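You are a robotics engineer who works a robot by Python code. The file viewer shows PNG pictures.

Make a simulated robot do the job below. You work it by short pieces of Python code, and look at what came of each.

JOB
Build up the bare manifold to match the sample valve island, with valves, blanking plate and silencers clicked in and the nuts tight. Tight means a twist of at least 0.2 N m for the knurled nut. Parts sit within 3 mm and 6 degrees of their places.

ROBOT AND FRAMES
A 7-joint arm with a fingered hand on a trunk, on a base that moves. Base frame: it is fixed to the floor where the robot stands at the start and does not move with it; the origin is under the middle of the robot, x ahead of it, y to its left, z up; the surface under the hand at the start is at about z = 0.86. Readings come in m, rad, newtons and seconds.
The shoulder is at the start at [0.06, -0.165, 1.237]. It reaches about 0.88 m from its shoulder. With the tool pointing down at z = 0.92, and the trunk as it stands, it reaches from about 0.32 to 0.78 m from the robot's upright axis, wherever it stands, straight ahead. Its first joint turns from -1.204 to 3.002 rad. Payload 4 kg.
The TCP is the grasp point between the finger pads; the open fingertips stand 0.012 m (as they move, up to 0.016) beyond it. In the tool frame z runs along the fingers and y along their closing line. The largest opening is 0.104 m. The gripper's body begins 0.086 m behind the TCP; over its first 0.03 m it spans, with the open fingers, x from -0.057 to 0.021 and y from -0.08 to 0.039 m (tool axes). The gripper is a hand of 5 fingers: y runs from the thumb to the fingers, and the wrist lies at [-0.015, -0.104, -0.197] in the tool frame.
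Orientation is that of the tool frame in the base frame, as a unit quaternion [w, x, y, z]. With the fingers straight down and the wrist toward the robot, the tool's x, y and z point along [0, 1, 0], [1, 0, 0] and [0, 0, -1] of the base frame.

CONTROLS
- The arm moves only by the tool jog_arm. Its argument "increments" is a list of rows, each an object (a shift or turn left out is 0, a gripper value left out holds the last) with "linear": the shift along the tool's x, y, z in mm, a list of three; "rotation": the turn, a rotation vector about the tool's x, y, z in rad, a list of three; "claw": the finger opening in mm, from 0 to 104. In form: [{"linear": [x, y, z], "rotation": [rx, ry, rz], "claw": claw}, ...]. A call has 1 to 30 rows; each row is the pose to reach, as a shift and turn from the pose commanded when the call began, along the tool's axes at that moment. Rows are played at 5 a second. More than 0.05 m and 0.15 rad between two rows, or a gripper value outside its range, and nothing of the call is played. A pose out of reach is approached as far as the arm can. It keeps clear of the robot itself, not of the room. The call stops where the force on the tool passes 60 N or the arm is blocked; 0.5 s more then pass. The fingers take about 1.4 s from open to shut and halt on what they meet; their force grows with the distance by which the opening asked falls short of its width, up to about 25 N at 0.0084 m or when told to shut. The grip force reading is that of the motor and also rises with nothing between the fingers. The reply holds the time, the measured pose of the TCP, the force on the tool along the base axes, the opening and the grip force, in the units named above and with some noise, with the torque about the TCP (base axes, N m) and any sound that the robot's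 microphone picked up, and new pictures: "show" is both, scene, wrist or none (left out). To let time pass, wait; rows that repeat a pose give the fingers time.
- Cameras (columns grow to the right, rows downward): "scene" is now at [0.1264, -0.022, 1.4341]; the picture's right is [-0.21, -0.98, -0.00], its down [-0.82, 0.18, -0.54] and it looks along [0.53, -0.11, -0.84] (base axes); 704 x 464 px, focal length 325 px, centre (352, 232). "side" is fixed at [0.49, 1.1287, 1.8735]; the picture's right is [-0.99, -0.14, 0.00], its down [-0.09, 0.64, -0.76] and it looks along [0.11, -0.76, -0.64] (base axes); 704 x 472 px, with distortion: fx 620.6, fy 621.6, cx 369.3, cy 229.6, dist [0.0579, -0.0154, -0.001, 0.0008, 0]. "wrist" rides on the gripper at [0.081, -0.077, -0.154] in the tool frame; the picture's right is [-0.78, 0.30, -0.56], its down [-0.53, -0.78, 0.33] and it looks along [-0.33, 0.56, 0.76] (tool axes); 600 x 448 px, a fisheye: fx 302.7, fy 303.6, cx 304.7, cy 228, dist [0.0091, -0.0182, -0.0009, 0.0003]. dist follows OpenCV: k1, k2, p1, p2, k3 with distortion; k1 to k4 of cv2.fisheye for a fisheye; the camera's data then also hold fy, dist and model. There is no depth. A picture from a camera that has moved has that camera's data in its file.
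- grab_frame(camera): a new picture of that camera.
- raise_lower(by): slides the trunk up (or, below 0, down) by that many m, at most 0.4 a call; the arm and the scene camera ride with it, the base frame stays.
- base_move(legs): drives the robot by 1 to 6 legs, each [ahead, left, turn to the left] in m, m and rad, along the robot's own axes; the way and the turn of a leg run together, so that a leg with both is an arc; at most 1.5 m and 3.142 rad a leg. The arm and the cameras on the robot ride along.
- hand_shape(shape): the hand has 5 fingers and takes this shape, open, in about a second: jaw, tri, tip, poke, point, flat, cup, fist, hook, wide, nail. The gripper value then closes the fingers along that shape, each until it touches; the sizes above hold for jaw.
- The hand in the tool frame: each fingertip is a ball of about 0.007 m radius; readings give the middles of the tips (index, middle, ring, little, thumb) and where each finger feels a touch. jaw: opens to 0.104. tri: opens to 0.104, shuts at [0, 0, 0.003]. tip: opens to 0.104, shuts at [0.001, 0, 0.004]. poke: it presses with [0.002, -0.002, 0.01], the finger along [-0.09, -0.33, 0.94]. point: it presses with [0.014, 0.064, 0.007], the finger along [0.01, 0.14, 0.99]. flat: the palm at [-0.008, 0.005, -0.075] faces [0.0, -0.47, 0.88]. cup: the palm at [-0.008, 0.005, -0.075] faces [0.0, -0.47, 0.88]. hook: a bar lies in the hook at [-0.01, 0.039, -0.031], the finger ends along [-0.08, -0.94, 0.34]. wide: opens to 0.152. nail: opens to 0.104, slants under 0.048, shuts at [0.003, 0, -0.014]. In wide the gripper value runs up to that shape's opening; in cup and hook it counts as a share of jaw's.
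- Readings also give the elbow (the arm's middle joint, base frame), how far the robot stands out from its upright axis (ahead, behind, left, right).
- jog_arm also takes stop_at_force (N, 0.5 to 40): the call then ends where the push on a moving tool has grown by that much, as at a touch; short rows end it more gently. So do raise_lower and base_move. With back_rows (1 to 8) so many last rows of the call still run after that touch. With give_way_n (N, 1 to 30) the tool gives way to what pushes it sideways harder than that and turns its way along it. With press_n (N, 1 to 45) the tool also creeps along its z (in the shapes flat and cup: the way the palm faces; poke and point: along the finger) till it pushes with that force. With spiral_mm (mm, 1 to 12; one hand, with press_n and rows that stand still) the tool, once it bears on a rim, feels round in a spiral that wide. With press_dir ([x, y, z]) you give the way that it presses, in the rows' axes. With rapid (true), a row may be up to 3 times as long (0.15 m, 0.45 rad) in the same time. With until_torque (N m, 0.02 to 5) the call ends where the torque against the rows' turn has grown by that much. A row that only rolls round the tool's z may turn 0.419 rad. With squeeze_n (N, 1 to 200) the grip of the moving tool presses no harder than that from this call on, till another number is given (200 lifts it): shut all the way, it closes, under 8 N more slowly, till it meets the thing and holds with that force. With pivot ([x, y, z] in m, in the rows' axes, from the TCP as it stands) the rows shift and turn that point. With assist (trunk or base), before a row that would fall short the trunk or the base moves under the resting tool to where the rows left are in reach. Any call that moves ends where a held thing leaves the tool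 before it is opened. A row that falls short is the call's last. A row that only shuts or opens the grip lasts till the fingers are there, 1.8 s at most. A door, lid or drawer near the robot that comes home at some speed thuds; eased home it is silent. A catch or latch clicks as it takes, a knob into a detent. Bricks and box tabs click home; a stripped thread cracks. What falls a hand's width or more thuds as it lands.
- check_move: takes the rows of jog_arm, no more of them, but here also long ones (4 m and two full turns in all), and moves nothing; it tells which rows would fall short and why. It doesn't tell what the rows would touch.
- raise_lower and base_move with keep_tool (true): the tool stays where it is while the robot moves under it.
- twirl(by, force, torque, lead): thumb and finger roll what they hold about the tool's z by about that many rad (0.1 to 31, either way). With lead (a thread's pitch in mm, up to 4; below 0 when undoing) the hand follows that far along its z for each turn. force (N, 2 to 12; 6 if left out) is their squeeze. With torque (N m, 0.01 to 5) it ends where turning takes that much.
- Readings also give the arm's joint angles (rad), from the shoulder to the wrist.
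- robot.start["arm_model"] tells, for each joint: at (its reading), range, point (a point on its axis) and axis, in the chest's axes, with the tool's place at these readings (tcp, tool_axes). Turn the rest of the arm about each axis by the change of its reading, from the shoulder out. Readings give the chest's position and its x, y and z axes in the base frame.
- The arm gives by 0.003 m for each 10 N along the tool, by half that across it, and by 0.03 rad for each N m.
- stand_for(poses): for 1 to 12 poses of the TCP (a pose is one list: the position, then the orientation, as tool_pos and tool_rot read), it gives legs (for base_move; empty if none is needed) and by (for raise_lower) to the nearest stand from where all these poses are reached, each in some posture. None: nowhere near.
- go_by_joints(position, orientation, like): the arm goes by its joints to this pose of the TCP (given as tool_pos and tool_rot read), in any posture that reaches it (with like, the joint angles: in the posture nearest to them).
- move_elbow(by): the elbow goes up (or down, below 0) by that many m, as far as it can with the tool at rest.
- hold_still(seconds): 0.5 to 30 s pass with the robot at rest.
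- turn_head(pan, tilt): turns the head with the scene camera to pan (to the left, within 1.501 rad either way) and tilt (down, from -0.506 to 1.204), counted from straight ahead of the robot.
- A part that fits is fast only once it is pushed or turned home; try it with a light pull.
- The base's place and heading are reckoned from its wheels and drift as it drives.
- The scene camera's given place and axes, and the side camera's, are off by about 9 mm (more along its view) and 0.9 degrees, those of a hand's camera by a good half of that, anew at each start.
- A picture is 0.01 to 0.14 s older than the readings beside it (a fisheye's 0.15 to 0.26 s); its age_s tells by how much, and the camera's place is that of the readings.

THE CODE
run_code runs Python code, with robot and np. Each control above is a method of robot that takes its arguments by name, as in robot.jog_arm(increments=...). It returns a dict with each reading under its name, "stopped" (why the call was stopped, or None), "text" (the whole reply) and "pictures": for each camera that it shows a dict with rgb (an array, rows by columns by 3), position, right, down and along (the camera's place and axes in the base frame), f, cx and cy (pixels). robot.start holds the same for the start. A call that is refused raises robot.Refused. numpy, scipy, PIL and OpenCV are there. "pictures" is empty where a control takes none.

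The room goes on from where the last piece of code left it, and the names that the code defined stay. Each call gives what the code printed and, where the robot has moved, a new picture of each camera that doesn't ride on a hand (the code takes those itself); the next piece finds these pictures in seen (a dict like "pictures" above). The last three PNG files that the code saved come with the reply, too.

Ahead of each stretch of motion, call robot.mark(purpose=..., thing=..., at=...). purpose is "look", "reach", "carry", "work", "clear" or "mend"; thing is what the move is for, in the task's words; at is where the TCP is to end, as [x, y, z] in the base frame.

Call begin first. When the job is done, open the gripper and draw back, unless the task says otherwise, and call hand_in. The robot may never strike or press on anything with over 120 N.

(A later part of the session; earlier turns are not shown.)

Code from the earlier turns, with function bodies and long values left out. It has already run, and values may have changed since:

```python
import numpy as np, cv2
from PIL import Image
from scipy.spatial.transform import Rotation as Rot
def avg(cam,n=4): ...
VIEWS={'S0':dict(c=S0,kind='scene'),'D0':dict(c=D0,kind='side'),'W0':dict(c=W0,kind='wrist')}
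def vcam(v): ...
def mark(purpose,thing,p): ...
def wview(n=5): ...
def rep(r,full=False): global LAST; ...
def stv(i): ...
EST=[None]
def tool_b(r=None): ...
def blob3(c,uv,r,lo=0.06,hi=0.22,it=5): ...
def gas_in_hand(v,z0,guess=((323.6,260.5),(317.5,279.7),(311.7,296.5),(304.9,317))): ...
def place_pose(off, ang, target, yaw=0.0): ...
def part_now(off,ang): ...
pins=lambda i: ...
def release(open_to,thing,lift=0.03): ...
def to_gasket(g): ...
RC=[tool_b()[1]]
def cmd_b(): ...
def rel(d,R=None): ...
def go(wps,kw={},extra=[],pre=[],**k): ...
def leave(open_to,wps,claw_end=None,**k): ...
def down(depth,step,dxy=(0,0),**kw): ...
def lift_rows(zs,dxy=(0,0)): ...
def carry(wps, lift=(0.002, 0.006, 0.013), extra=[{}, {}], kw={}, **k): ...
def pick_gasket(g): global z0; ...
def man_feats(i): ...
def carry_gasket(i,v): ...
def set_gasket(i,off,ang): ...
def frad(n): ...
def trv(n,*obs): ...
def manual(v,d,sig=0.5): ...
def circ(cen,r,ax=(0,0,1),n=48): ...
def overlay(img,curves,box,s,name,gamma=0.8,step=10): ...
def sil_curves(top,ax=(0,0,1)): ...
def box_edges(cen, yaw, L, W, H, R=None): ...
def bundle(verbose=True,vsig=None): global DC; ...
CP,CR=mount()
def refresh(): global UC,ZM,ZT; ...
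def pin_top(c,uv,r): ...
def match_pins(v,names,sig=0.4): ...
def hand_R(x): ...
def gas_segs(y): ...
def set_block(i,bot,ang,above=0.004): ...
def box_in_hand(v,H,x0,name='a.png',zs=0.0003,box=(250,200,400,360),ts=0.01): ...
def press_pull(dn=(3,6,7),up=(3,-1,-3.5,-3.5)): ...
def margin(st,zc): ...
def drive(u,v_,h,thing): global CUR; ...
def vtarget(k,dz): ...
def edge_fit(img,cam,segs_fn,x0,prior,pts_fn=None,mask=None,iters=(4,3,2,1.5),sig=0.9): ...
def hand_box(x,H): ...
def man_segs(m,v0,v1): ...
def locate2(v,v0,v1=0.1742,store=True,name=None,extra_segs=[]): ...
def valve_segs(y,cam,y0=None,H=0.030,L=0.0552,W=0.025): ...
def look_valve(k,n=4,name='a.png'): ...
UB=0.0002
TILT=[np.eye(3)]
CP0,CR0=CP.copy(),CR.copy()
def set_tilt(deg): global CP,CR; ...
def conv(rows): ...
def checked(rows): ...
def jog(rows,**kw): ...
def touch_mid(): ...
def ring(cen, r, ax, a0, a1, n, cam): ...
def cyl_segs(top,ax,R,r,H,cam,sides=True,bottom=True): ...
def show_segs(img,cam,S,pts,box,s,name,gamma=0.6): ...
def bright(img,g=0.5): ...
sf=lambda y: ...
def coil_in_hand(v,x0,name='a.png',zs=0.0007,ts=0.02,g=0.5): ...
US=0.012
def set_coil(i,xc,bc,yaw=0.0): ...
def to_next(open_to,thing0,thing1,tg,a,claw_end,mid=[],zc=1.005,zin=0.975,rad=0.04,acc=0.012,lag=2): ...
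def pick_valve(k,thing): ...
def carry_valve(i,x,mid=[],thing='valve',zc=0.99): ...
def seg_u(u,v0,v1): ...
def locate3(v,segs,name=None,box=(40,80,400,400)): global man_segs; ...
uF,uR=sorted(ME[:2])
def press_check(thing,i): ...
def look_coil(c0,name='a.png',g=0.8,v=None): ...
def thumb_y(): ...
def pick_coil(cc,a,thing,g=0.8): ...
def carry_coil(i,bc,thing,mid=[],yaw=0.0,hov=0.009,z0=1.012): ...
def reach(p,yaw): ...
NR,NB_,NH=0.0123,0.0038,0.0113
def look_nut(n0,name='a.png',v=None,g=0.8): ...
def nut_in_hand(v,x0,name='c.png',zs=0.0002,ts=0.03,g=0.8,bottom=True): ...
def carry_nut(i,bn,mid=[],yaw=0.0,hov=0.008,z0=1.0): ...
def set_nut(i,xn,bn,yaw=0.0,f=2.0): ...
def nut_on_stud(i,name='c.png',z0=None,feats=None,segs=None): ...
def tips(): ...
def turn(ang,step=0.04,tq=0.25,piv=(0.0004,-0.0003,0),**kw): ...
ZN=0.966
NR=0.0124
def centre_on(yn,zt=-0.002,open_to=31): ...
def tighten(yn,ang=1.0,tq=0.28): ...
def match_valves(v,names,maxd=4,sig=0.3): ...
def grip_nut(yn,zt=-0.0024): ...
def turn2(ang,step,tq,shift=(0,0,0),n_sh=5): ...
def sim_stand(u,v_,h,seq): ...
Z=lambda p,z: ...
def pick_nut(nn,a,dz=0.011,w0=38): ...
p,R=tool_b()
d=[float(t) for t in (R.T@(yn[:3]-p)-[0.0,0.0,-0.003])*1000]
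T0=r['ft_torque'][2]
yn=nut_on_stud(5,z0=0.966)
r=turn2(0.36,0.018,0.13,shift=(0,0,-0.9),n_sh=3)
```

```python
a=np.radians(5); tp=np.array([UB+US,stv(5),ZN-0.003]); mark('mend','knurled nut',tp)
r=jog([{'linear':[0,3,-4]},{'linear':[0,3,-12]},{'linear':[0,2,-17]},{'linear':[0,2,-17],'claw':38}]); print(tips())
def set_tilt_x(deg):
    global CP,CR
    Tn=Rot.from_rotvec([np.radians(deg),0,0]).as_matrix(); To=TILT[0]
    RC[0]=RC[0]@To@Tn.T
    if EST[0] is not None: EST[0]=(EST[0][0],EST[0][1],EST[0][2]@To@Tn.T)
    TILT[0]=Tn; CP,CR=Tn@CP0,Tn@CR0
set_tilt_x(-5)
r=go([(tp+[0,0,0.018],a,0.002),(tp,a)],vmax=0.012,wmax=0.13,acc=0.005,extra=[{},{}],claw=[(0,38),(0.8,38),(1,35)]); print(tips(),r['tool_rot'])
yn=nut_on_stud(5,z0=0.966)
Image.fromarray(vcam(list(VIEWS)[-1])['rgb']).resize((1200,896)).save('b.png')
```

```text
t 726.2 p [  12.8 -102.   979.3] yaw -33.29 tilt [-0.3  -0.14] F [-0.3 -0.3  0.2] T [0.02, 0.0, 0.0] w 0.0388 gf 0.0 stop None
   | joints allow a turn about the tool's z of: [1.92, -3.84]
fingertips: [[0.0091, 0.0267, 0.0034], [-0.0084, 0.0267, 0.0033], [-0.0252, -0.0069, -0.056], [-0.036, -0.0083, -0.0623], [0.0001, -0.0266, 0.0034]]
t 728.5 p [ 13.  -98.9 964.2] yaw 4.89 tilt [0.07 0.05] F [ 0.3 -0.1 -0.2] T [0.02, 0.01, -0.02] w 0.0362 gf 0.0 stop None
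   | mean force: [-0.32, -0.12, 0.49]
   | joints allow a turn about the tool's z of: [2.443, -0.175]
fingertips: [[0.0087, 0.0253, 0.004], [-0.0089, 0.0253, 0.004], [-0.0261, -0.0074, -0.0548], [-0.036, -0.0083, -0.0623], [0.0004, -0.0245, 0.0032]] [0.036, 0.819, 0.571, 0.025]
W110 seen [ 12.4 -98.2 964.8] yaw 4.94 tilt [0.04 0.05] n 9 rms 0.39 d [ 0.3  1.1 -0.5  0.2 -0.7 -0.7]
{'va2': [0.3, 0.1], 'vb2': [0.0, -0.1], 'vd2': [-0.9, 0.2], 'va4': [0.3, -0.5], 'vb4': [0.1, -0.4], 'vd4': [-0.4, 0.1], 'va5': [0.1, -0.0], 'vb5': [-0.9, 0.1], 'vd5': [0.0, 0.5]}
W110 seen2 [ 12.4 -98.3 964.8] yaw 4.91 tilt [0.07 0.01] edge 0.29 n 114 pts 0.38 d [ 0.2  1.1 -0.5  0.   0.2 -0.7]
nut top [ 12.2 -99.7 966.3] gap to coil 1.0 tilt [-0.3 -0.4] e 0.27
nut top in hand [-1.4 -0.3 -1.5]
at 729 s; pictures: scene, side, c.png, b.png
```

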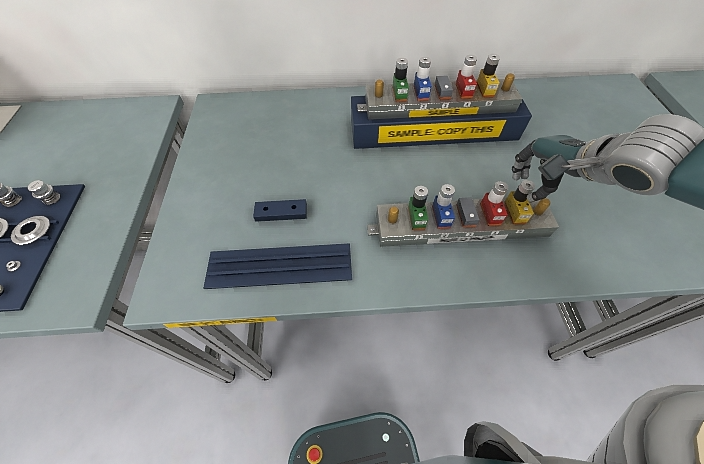

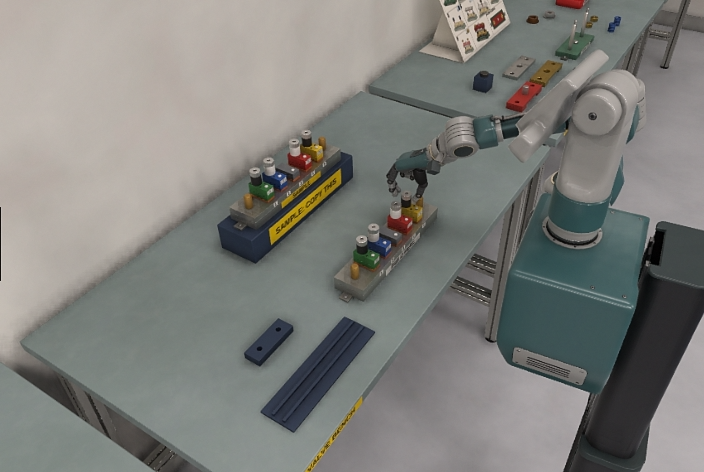

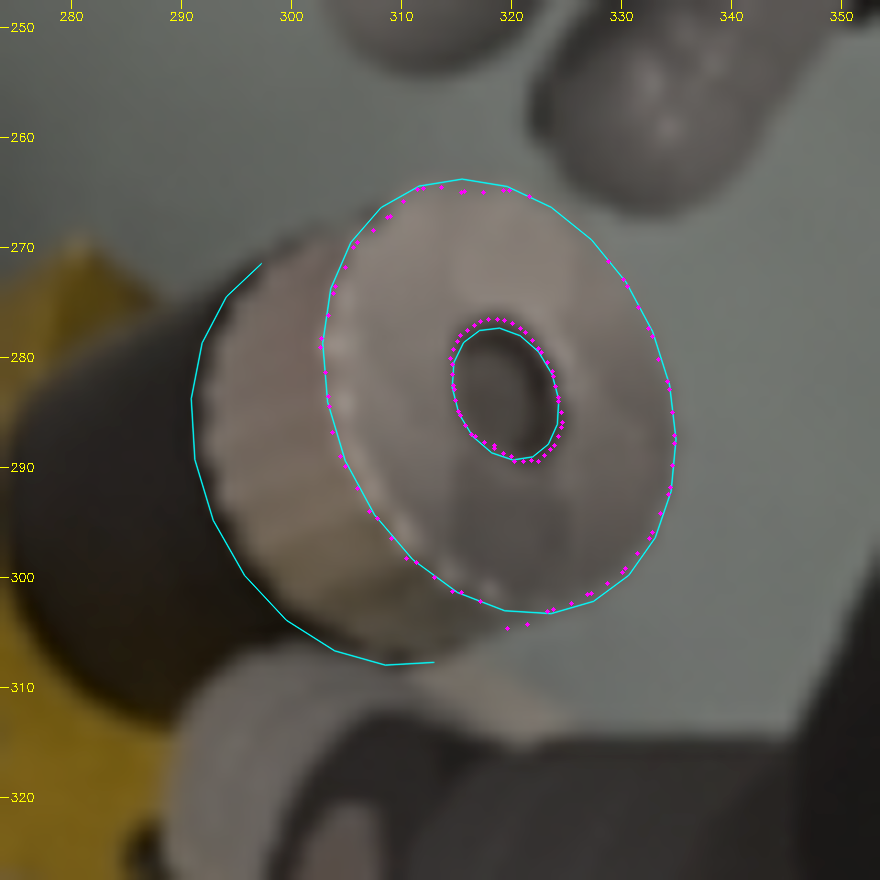

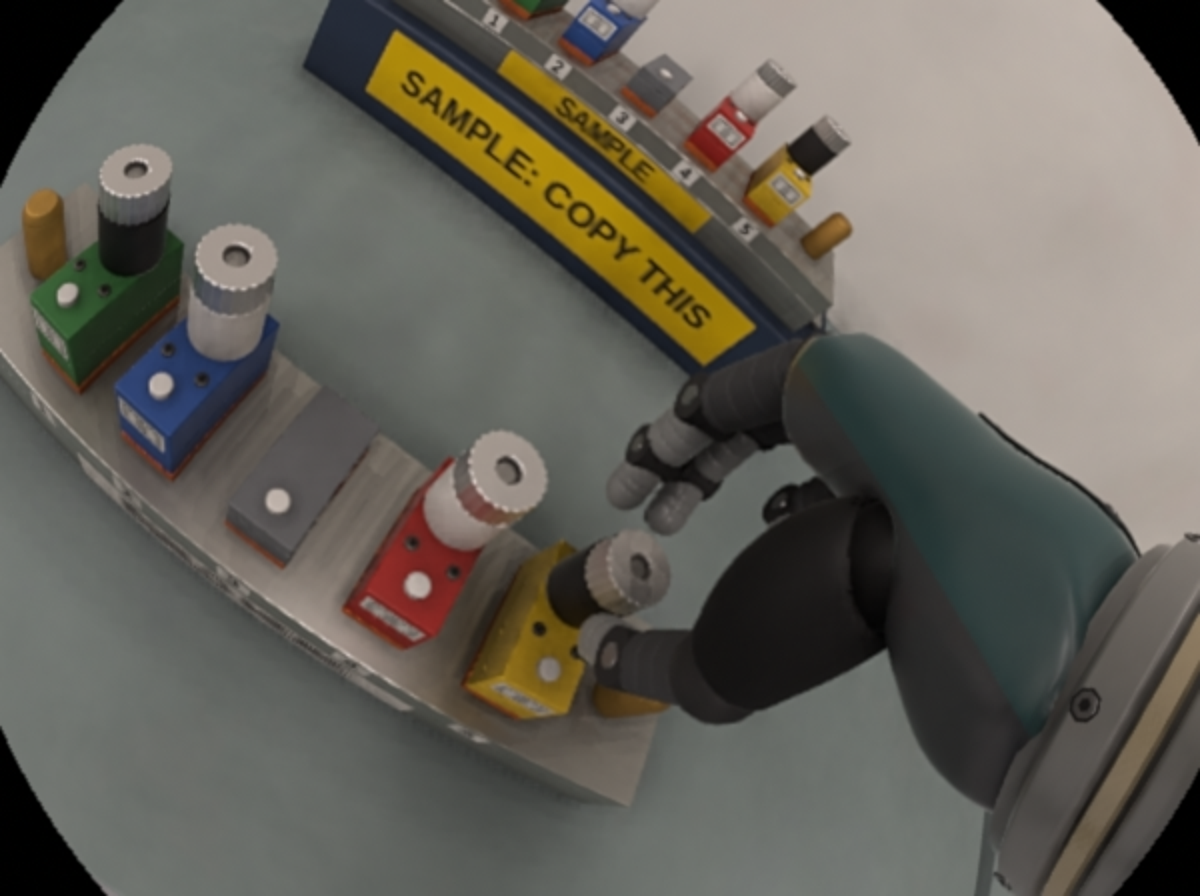

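```python
mark('work','knurled nut',(UB+US,stv(5),ZN-0.003))
d=[-1.4,-0.3,1.6]
r=jog([{'linear':d},{'linear':d},{'linear':d,'claw':0},{'linear':d},{'linear':d}],squeeze_n=200); print(tips(),r['ft_torque']); T0=r['ft_torque'][2]
assert r['grasp_force']>15 and r['width']>0.012
r=turn2(0.30,0.02,max(0.03,0.22-T0),shift=(-0.4,0,0),n_sh=5)
Image.fromarray(avg('wrist',3)['rgb'][200:360,240:400]).resize((960,960),Image.BICUBIC).save('a.png')
```

```text
t 731.5 p [  13.4 -101.4  964. ] yaw 4.51 tilt [ 0.01 -0.  ] F [-0.1 -2.8  0. ] T [0.0, 0.03, -0.04] w 0.0174 gf 25.0 stop None
   | mean force: [-0.2, -0.75, 0.03]
   | touch: [[0.0079, 0.0106, 0.0042], [-0.0046, 0.0114, 0.0058], -, -, [0.0012, -0.0118, 0.0032]]
   | joints allow a turn about the tool's z of: [2.443, -0.175]
fingertips: [[0.0091, 0.0156, 0.0037], [-0.0085, 0.0143, 0.003], [-0.0258, -0.0055, -0.0639], [-0.0358, -0.0062, -0.0692], [-0.0006, -0.0178, 0.0027]] [0.0, 0.03, -0.04]
t 735.4 p [ 10.9 -99.1 963.1] yaw -11.82 tilt [-0.1   0.01] F [-1.9 -1.   0.4] T [0.0, 0.04, 0.16] w 0.0146 gf 24.8 stop None
   | touch: [[0.0071, 0.0097, 0.0034], [-0.0065, 0.0097, 0.004], -, -, [-0.0003, -0.0118, 0.0032]]
   | joints allow a turn about the tool's z of: [2.094, -0.524]
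fingertips: [[0.0091, 0.013, 0.0041], [-0.0089, 0.015, 0.0038], [-0.0254, -0.0038, -0.0655], [-0.0366, -0.0048, -0.0714], [0.0004, -0.0173, 0.0017]] T [0.0, 0.04, 0.16]
at 735 s; pictures: scene, side, a.png
```

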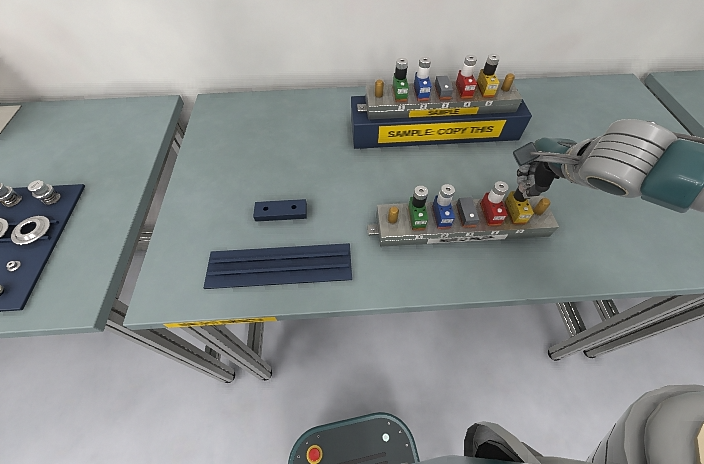

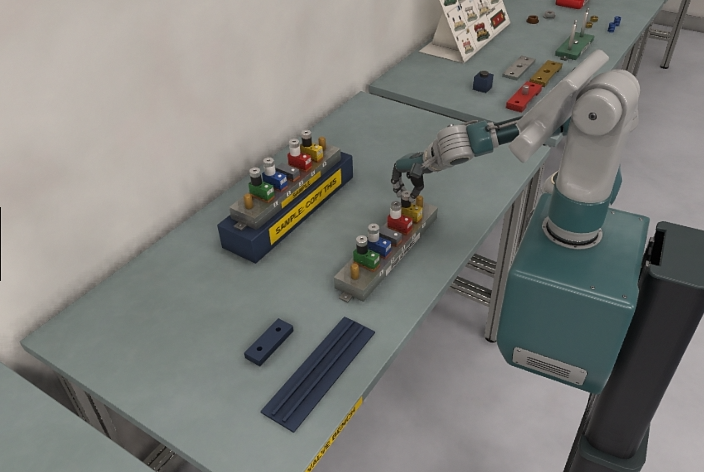

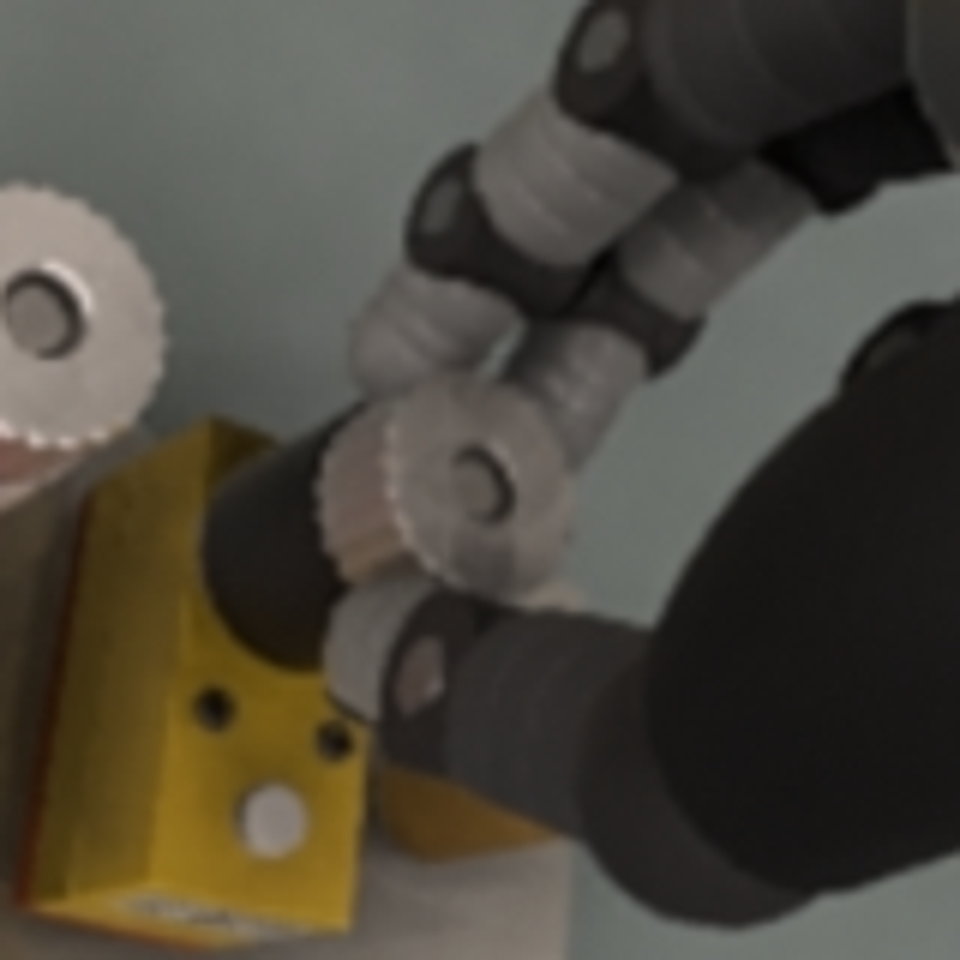

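```python
r=turn2(0.21,0.015,0.13,shift=(0,0,0.3),n_sh=5)
Image.fromarray(avg('wrist',3)['rgb'][200:360,240:400]).resize((960,960),Image.BICUBIC).save('a.png')
```

```text
t 740.4 p [ 10.6 -98.9 962.9] yaw -21.21 tilt [-0.23  0.17] F [ 0.4  1.8 -0.1] T [0.0, 0.01, 0.3] w 0.0147 gf 25.1 stop stopped in row 13: the torque grew by the amount asked; the commanded pose is now the measured one
   | touch: [[0.0066, 0.0097, 0.0033], [-0.0074, 0.0107, 0.003], -, -, [-0.0005, -0.0119, 0.0025]]
   | joints allow a turn about the tool's z of: [1.92, -3.84]
   | stopped in row 13: the torque grew by the amount asked; the commanded pose is now the measured one
fingertips: [[0.0091, 0.013, 0.0041], [-0.0089, 0.015, 0.0038], [-0.0254, -0.0038, -0.0655], [-0.0366, -0.0048, -0.0714], [-0.0006, -0.0172, 0.0013]] T [0.0, 0.01, 0.3]
at 740 s; pictures: scene, side, a.png
```

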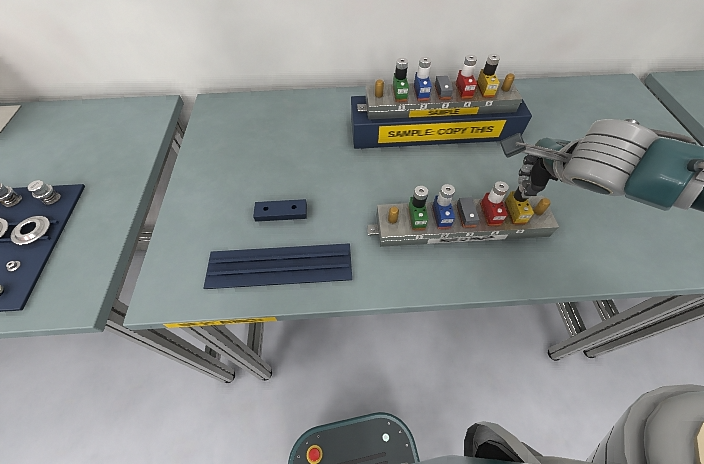

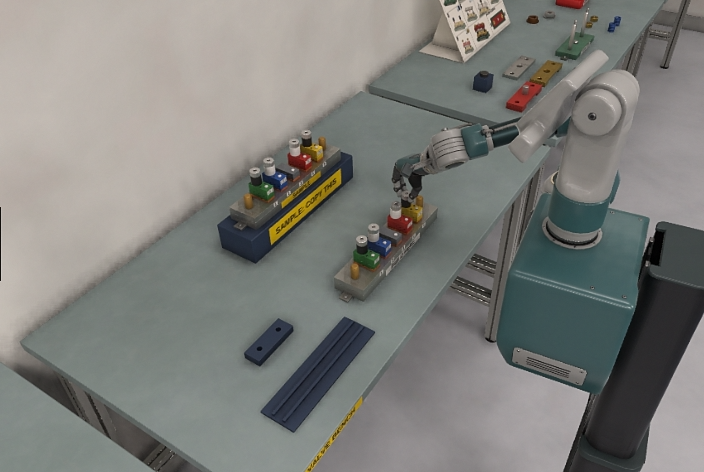

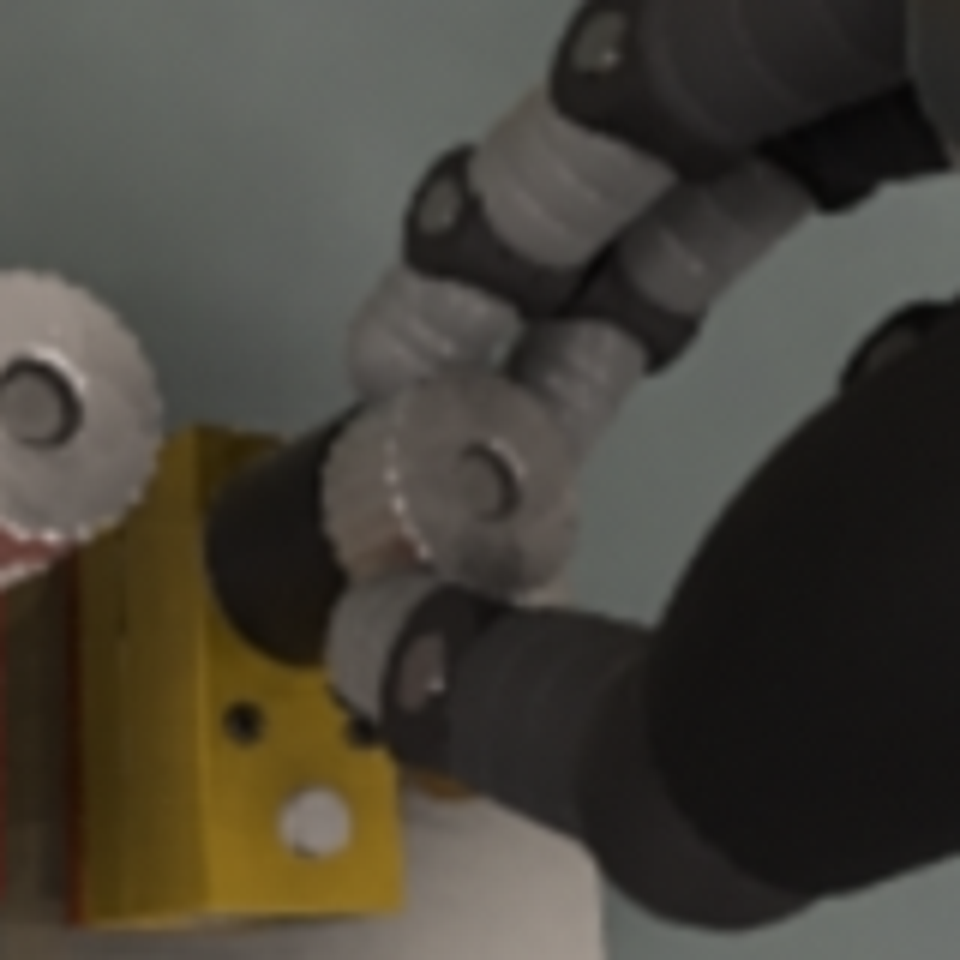

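```python
set_tilt_x(0)
p,R=cmd_b(); pe=np.array([-0.05,-0.17,1.06]); mark('clear','knurled nut',pe)
r=go([(np.r_[p[:2],1.01],R,0.03),(pe,np.radians(-10))],pre=[{'claw':36}],claw=[(0,36),(0.25,36),(1,70)],acc=0.010,extra=[{}])
S=avg('scene',10); Image.fromarray(S['rgb'][40:260,340:580]).resize((1200,1100),Image.LANCZOS).save('a.png')
D_=avg('side',10); Image.fromarray(D_['rgb'][115:315,210:450]).resize((1200,1000),Image.LANCZOS).save('c.png')
v=wview(8); Image.fromarray(vcam(v)['rgb']).resize((1200,896),Image.LANCZOS).save('b.png')
```

```text
t 744.0 p [ -49.7 -169.7 1058.6] yaw -10.38 tilt [-0.06 -0.05] F [ 0.7 -0.   0.4] T [-0.01, 0.0, 0.02] w 0.0689 gf 0.0 stop None
   | joints allow a turn about the tool's z of: [1.396, -2.443]
at 744 s; pictures: scene, side, a.png, c.png, b.png
```

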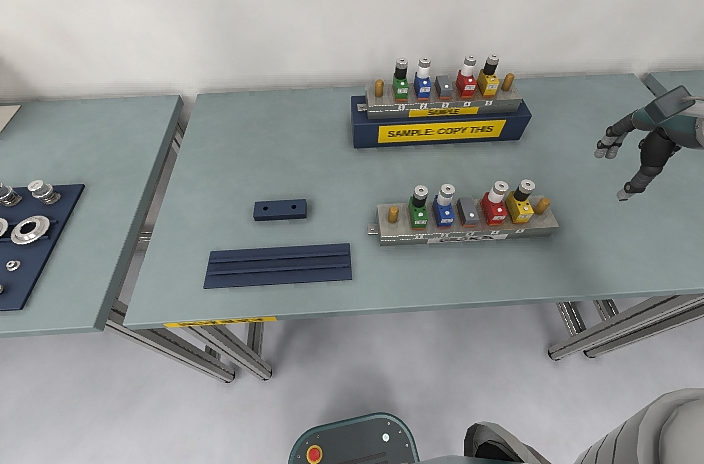

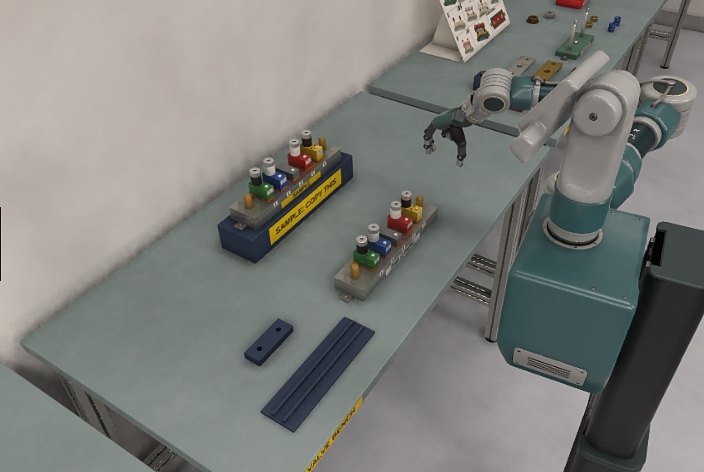

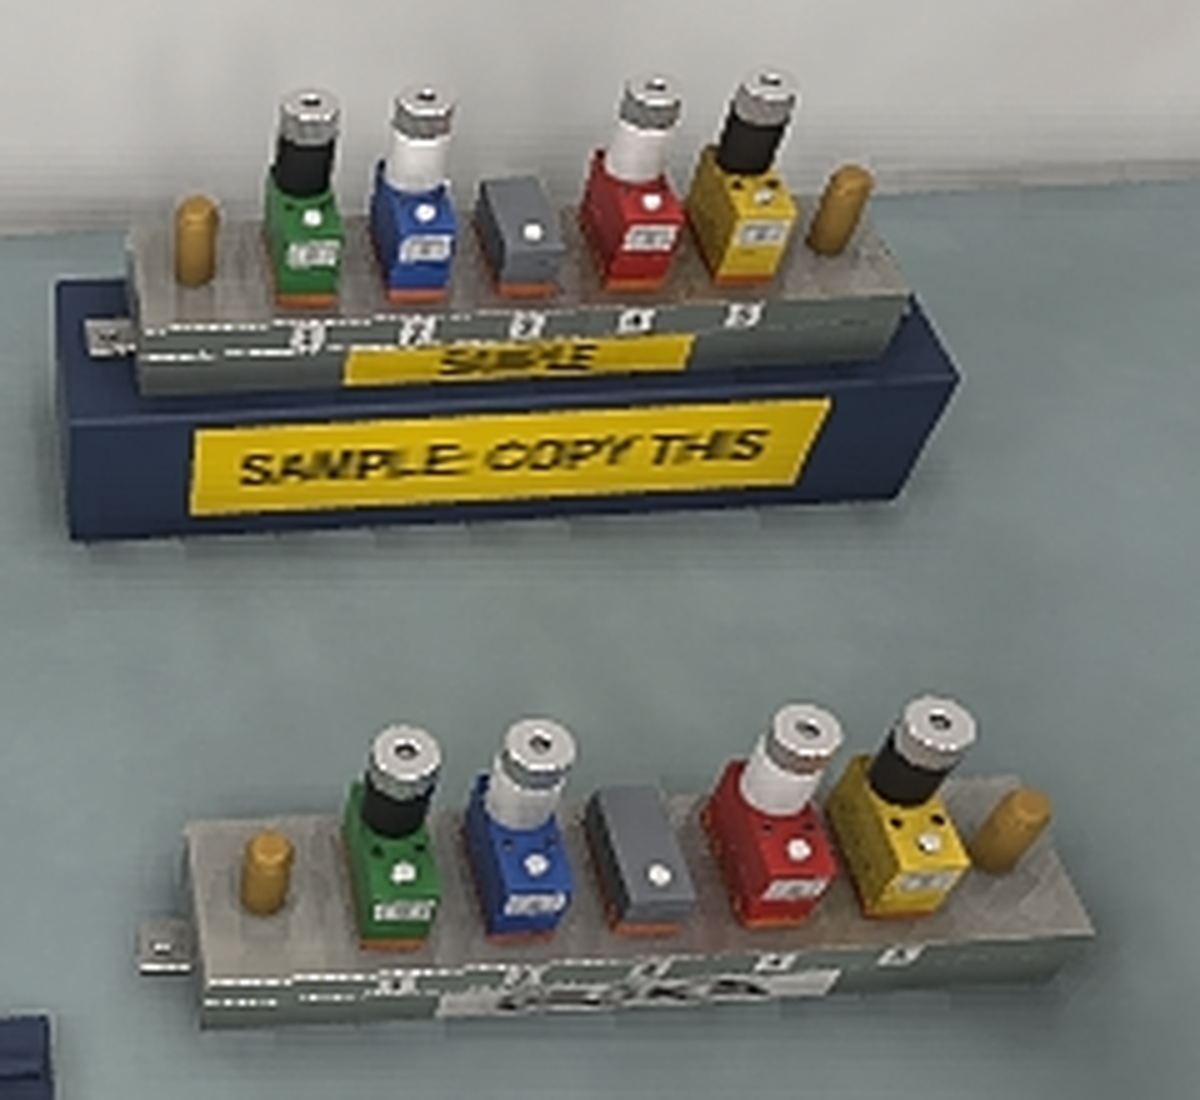

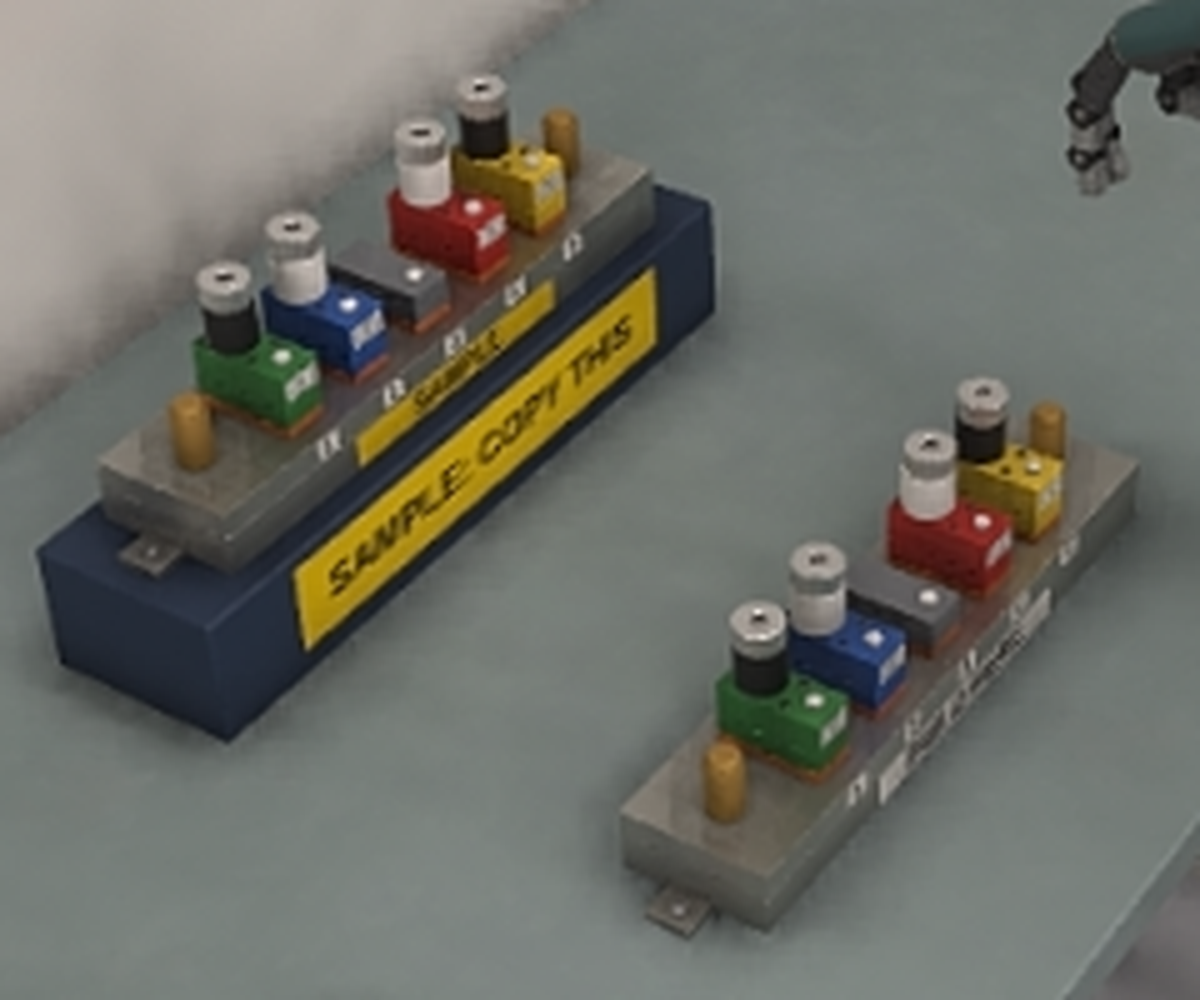

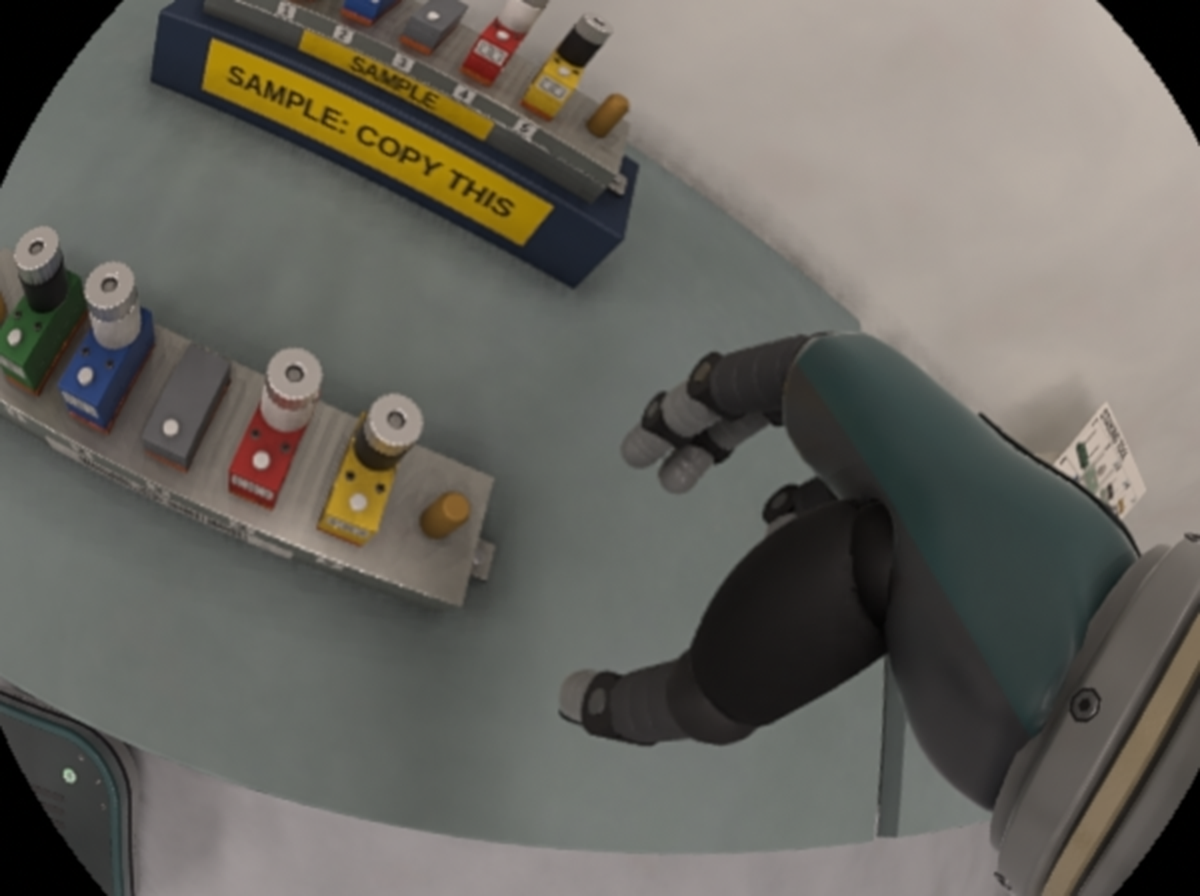

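```python
match_valves(v,['va2','vb2','vd2','va4','vb4','vd4','va5','vb5','vd5','vd1'],maxd=6)
locate3(v,[seg_u(uF,-0.17,-0.05),seg_u(uF,-0.05,0.07),seg_u(uR,-0.17,-0.135)]); c=vcam(v)
for i in (1,2,4,5):
    sf=lambda y:cyl_segs(np.r_[y[:2],ZN],(0,0,1),NR,NB_,NH,c,sides=False,bottom=False)
    y,pts,e=edge_fit(bright(c['rgb'],0.8),c,sf,[UB+US,stv(i)],np.array([.003,.003]),iters=(3,2,1.5)); print(i,'nut off (mm)',np.round((y-[UB+US,stv(i)])*1000,1),'e %.2f'%e)
A0=robot.start['pictures']['side']['rgb']; A1=D_['rgb']
Image.fromarray(np.vstack([np.asarray(A0).astype(np.uint8),np.asarray(A1).astype(np.uint8)])).resize((1056,1416),Image.LANCZOS).save('a.png')
```

```text
W111 seen [ -49.9 -170.  1059.7] yaw -10.38 tilt [-0.09 -0.05] n 10 rms 0.28 d [ 0.7  2.1 -0.8 -0.5 -0.1 -0.2]
{'va2': [0.5, -0.1], 'vb2': [0.5, -0.2], 'vd2': [-0.1, 0.3], 'va4': [0.2, -0.3], 'vb4': [0.1, -0.1], 'vd4': [-0.3, 0.1], 'va5': [0.2, 0.1], 'vb5': [-0.1, -0.1], 'vd5': [-0.3, 0.4], 'vd1': [-0.5, 0.2]}
W111 seen2 [ -49.9 -170.  1059.5] yaw -10.36 tilt [-0.05 -0.04] edge 0.20 n 75 pts 0.28 d [ 0.6  2.3 -0.7  0.4 -0.2 -0. ]
1 nut off (mm) [-0.2 -0.5] e 0.12
2 nut off (mm) [-0.2 -0.3] e 0.13
4 nut off (mm) [-0.1 -0.2] e 0.17
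5 nut off (mm) [-0.1  0.1] e 0.21
at 744 s; pictures: a.png
```

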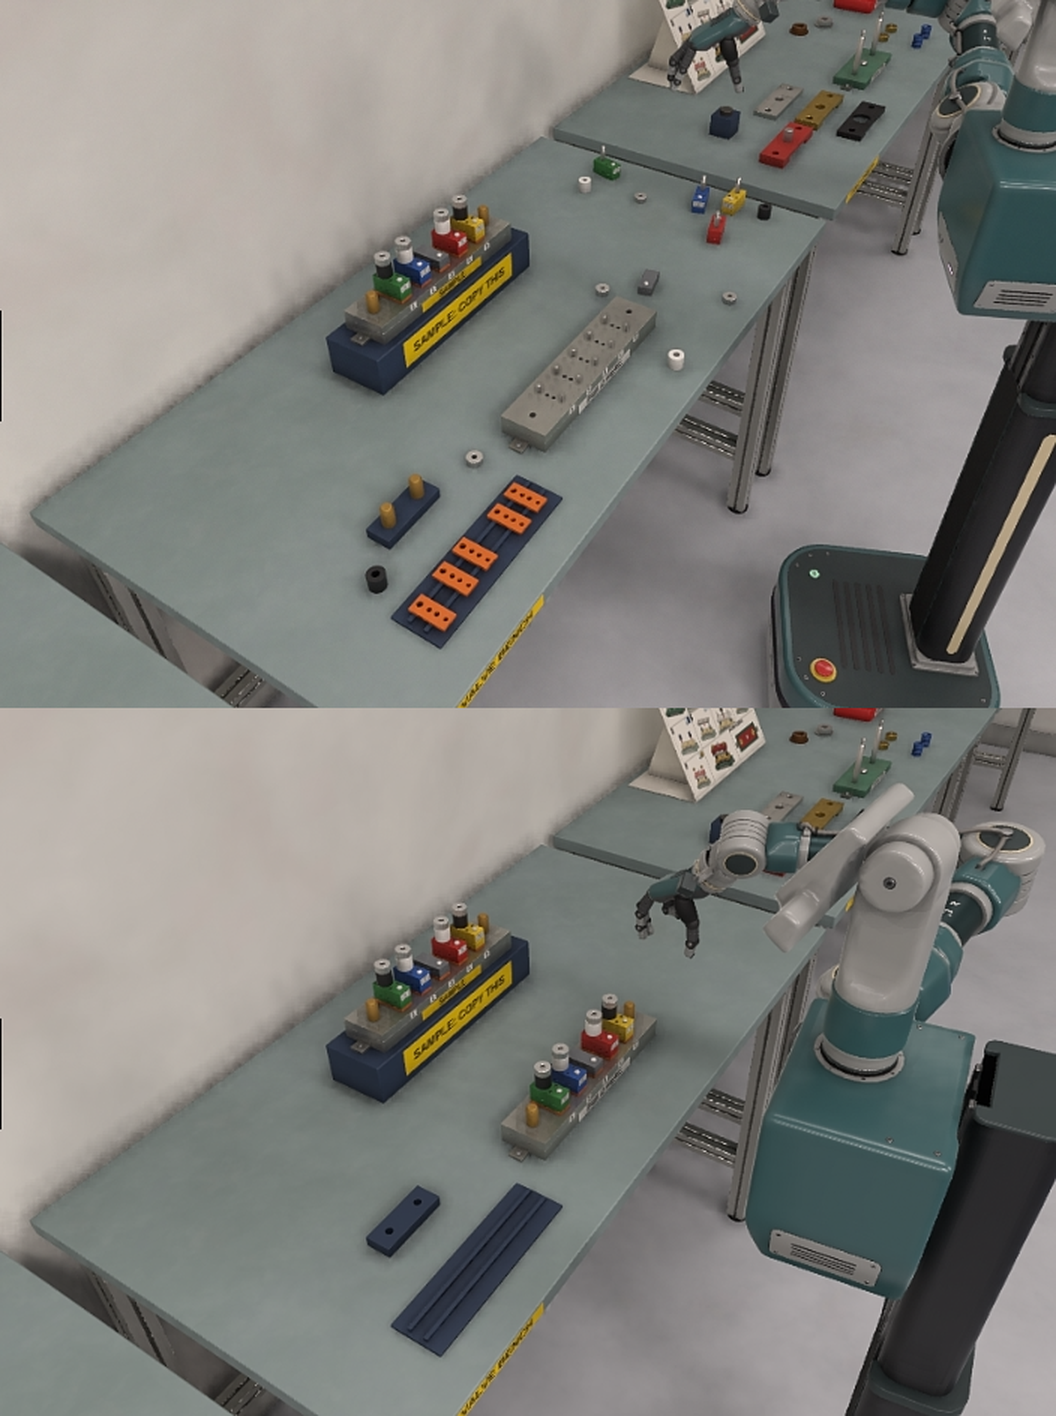

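Request:
hand_in()

```text
Handed in.
```

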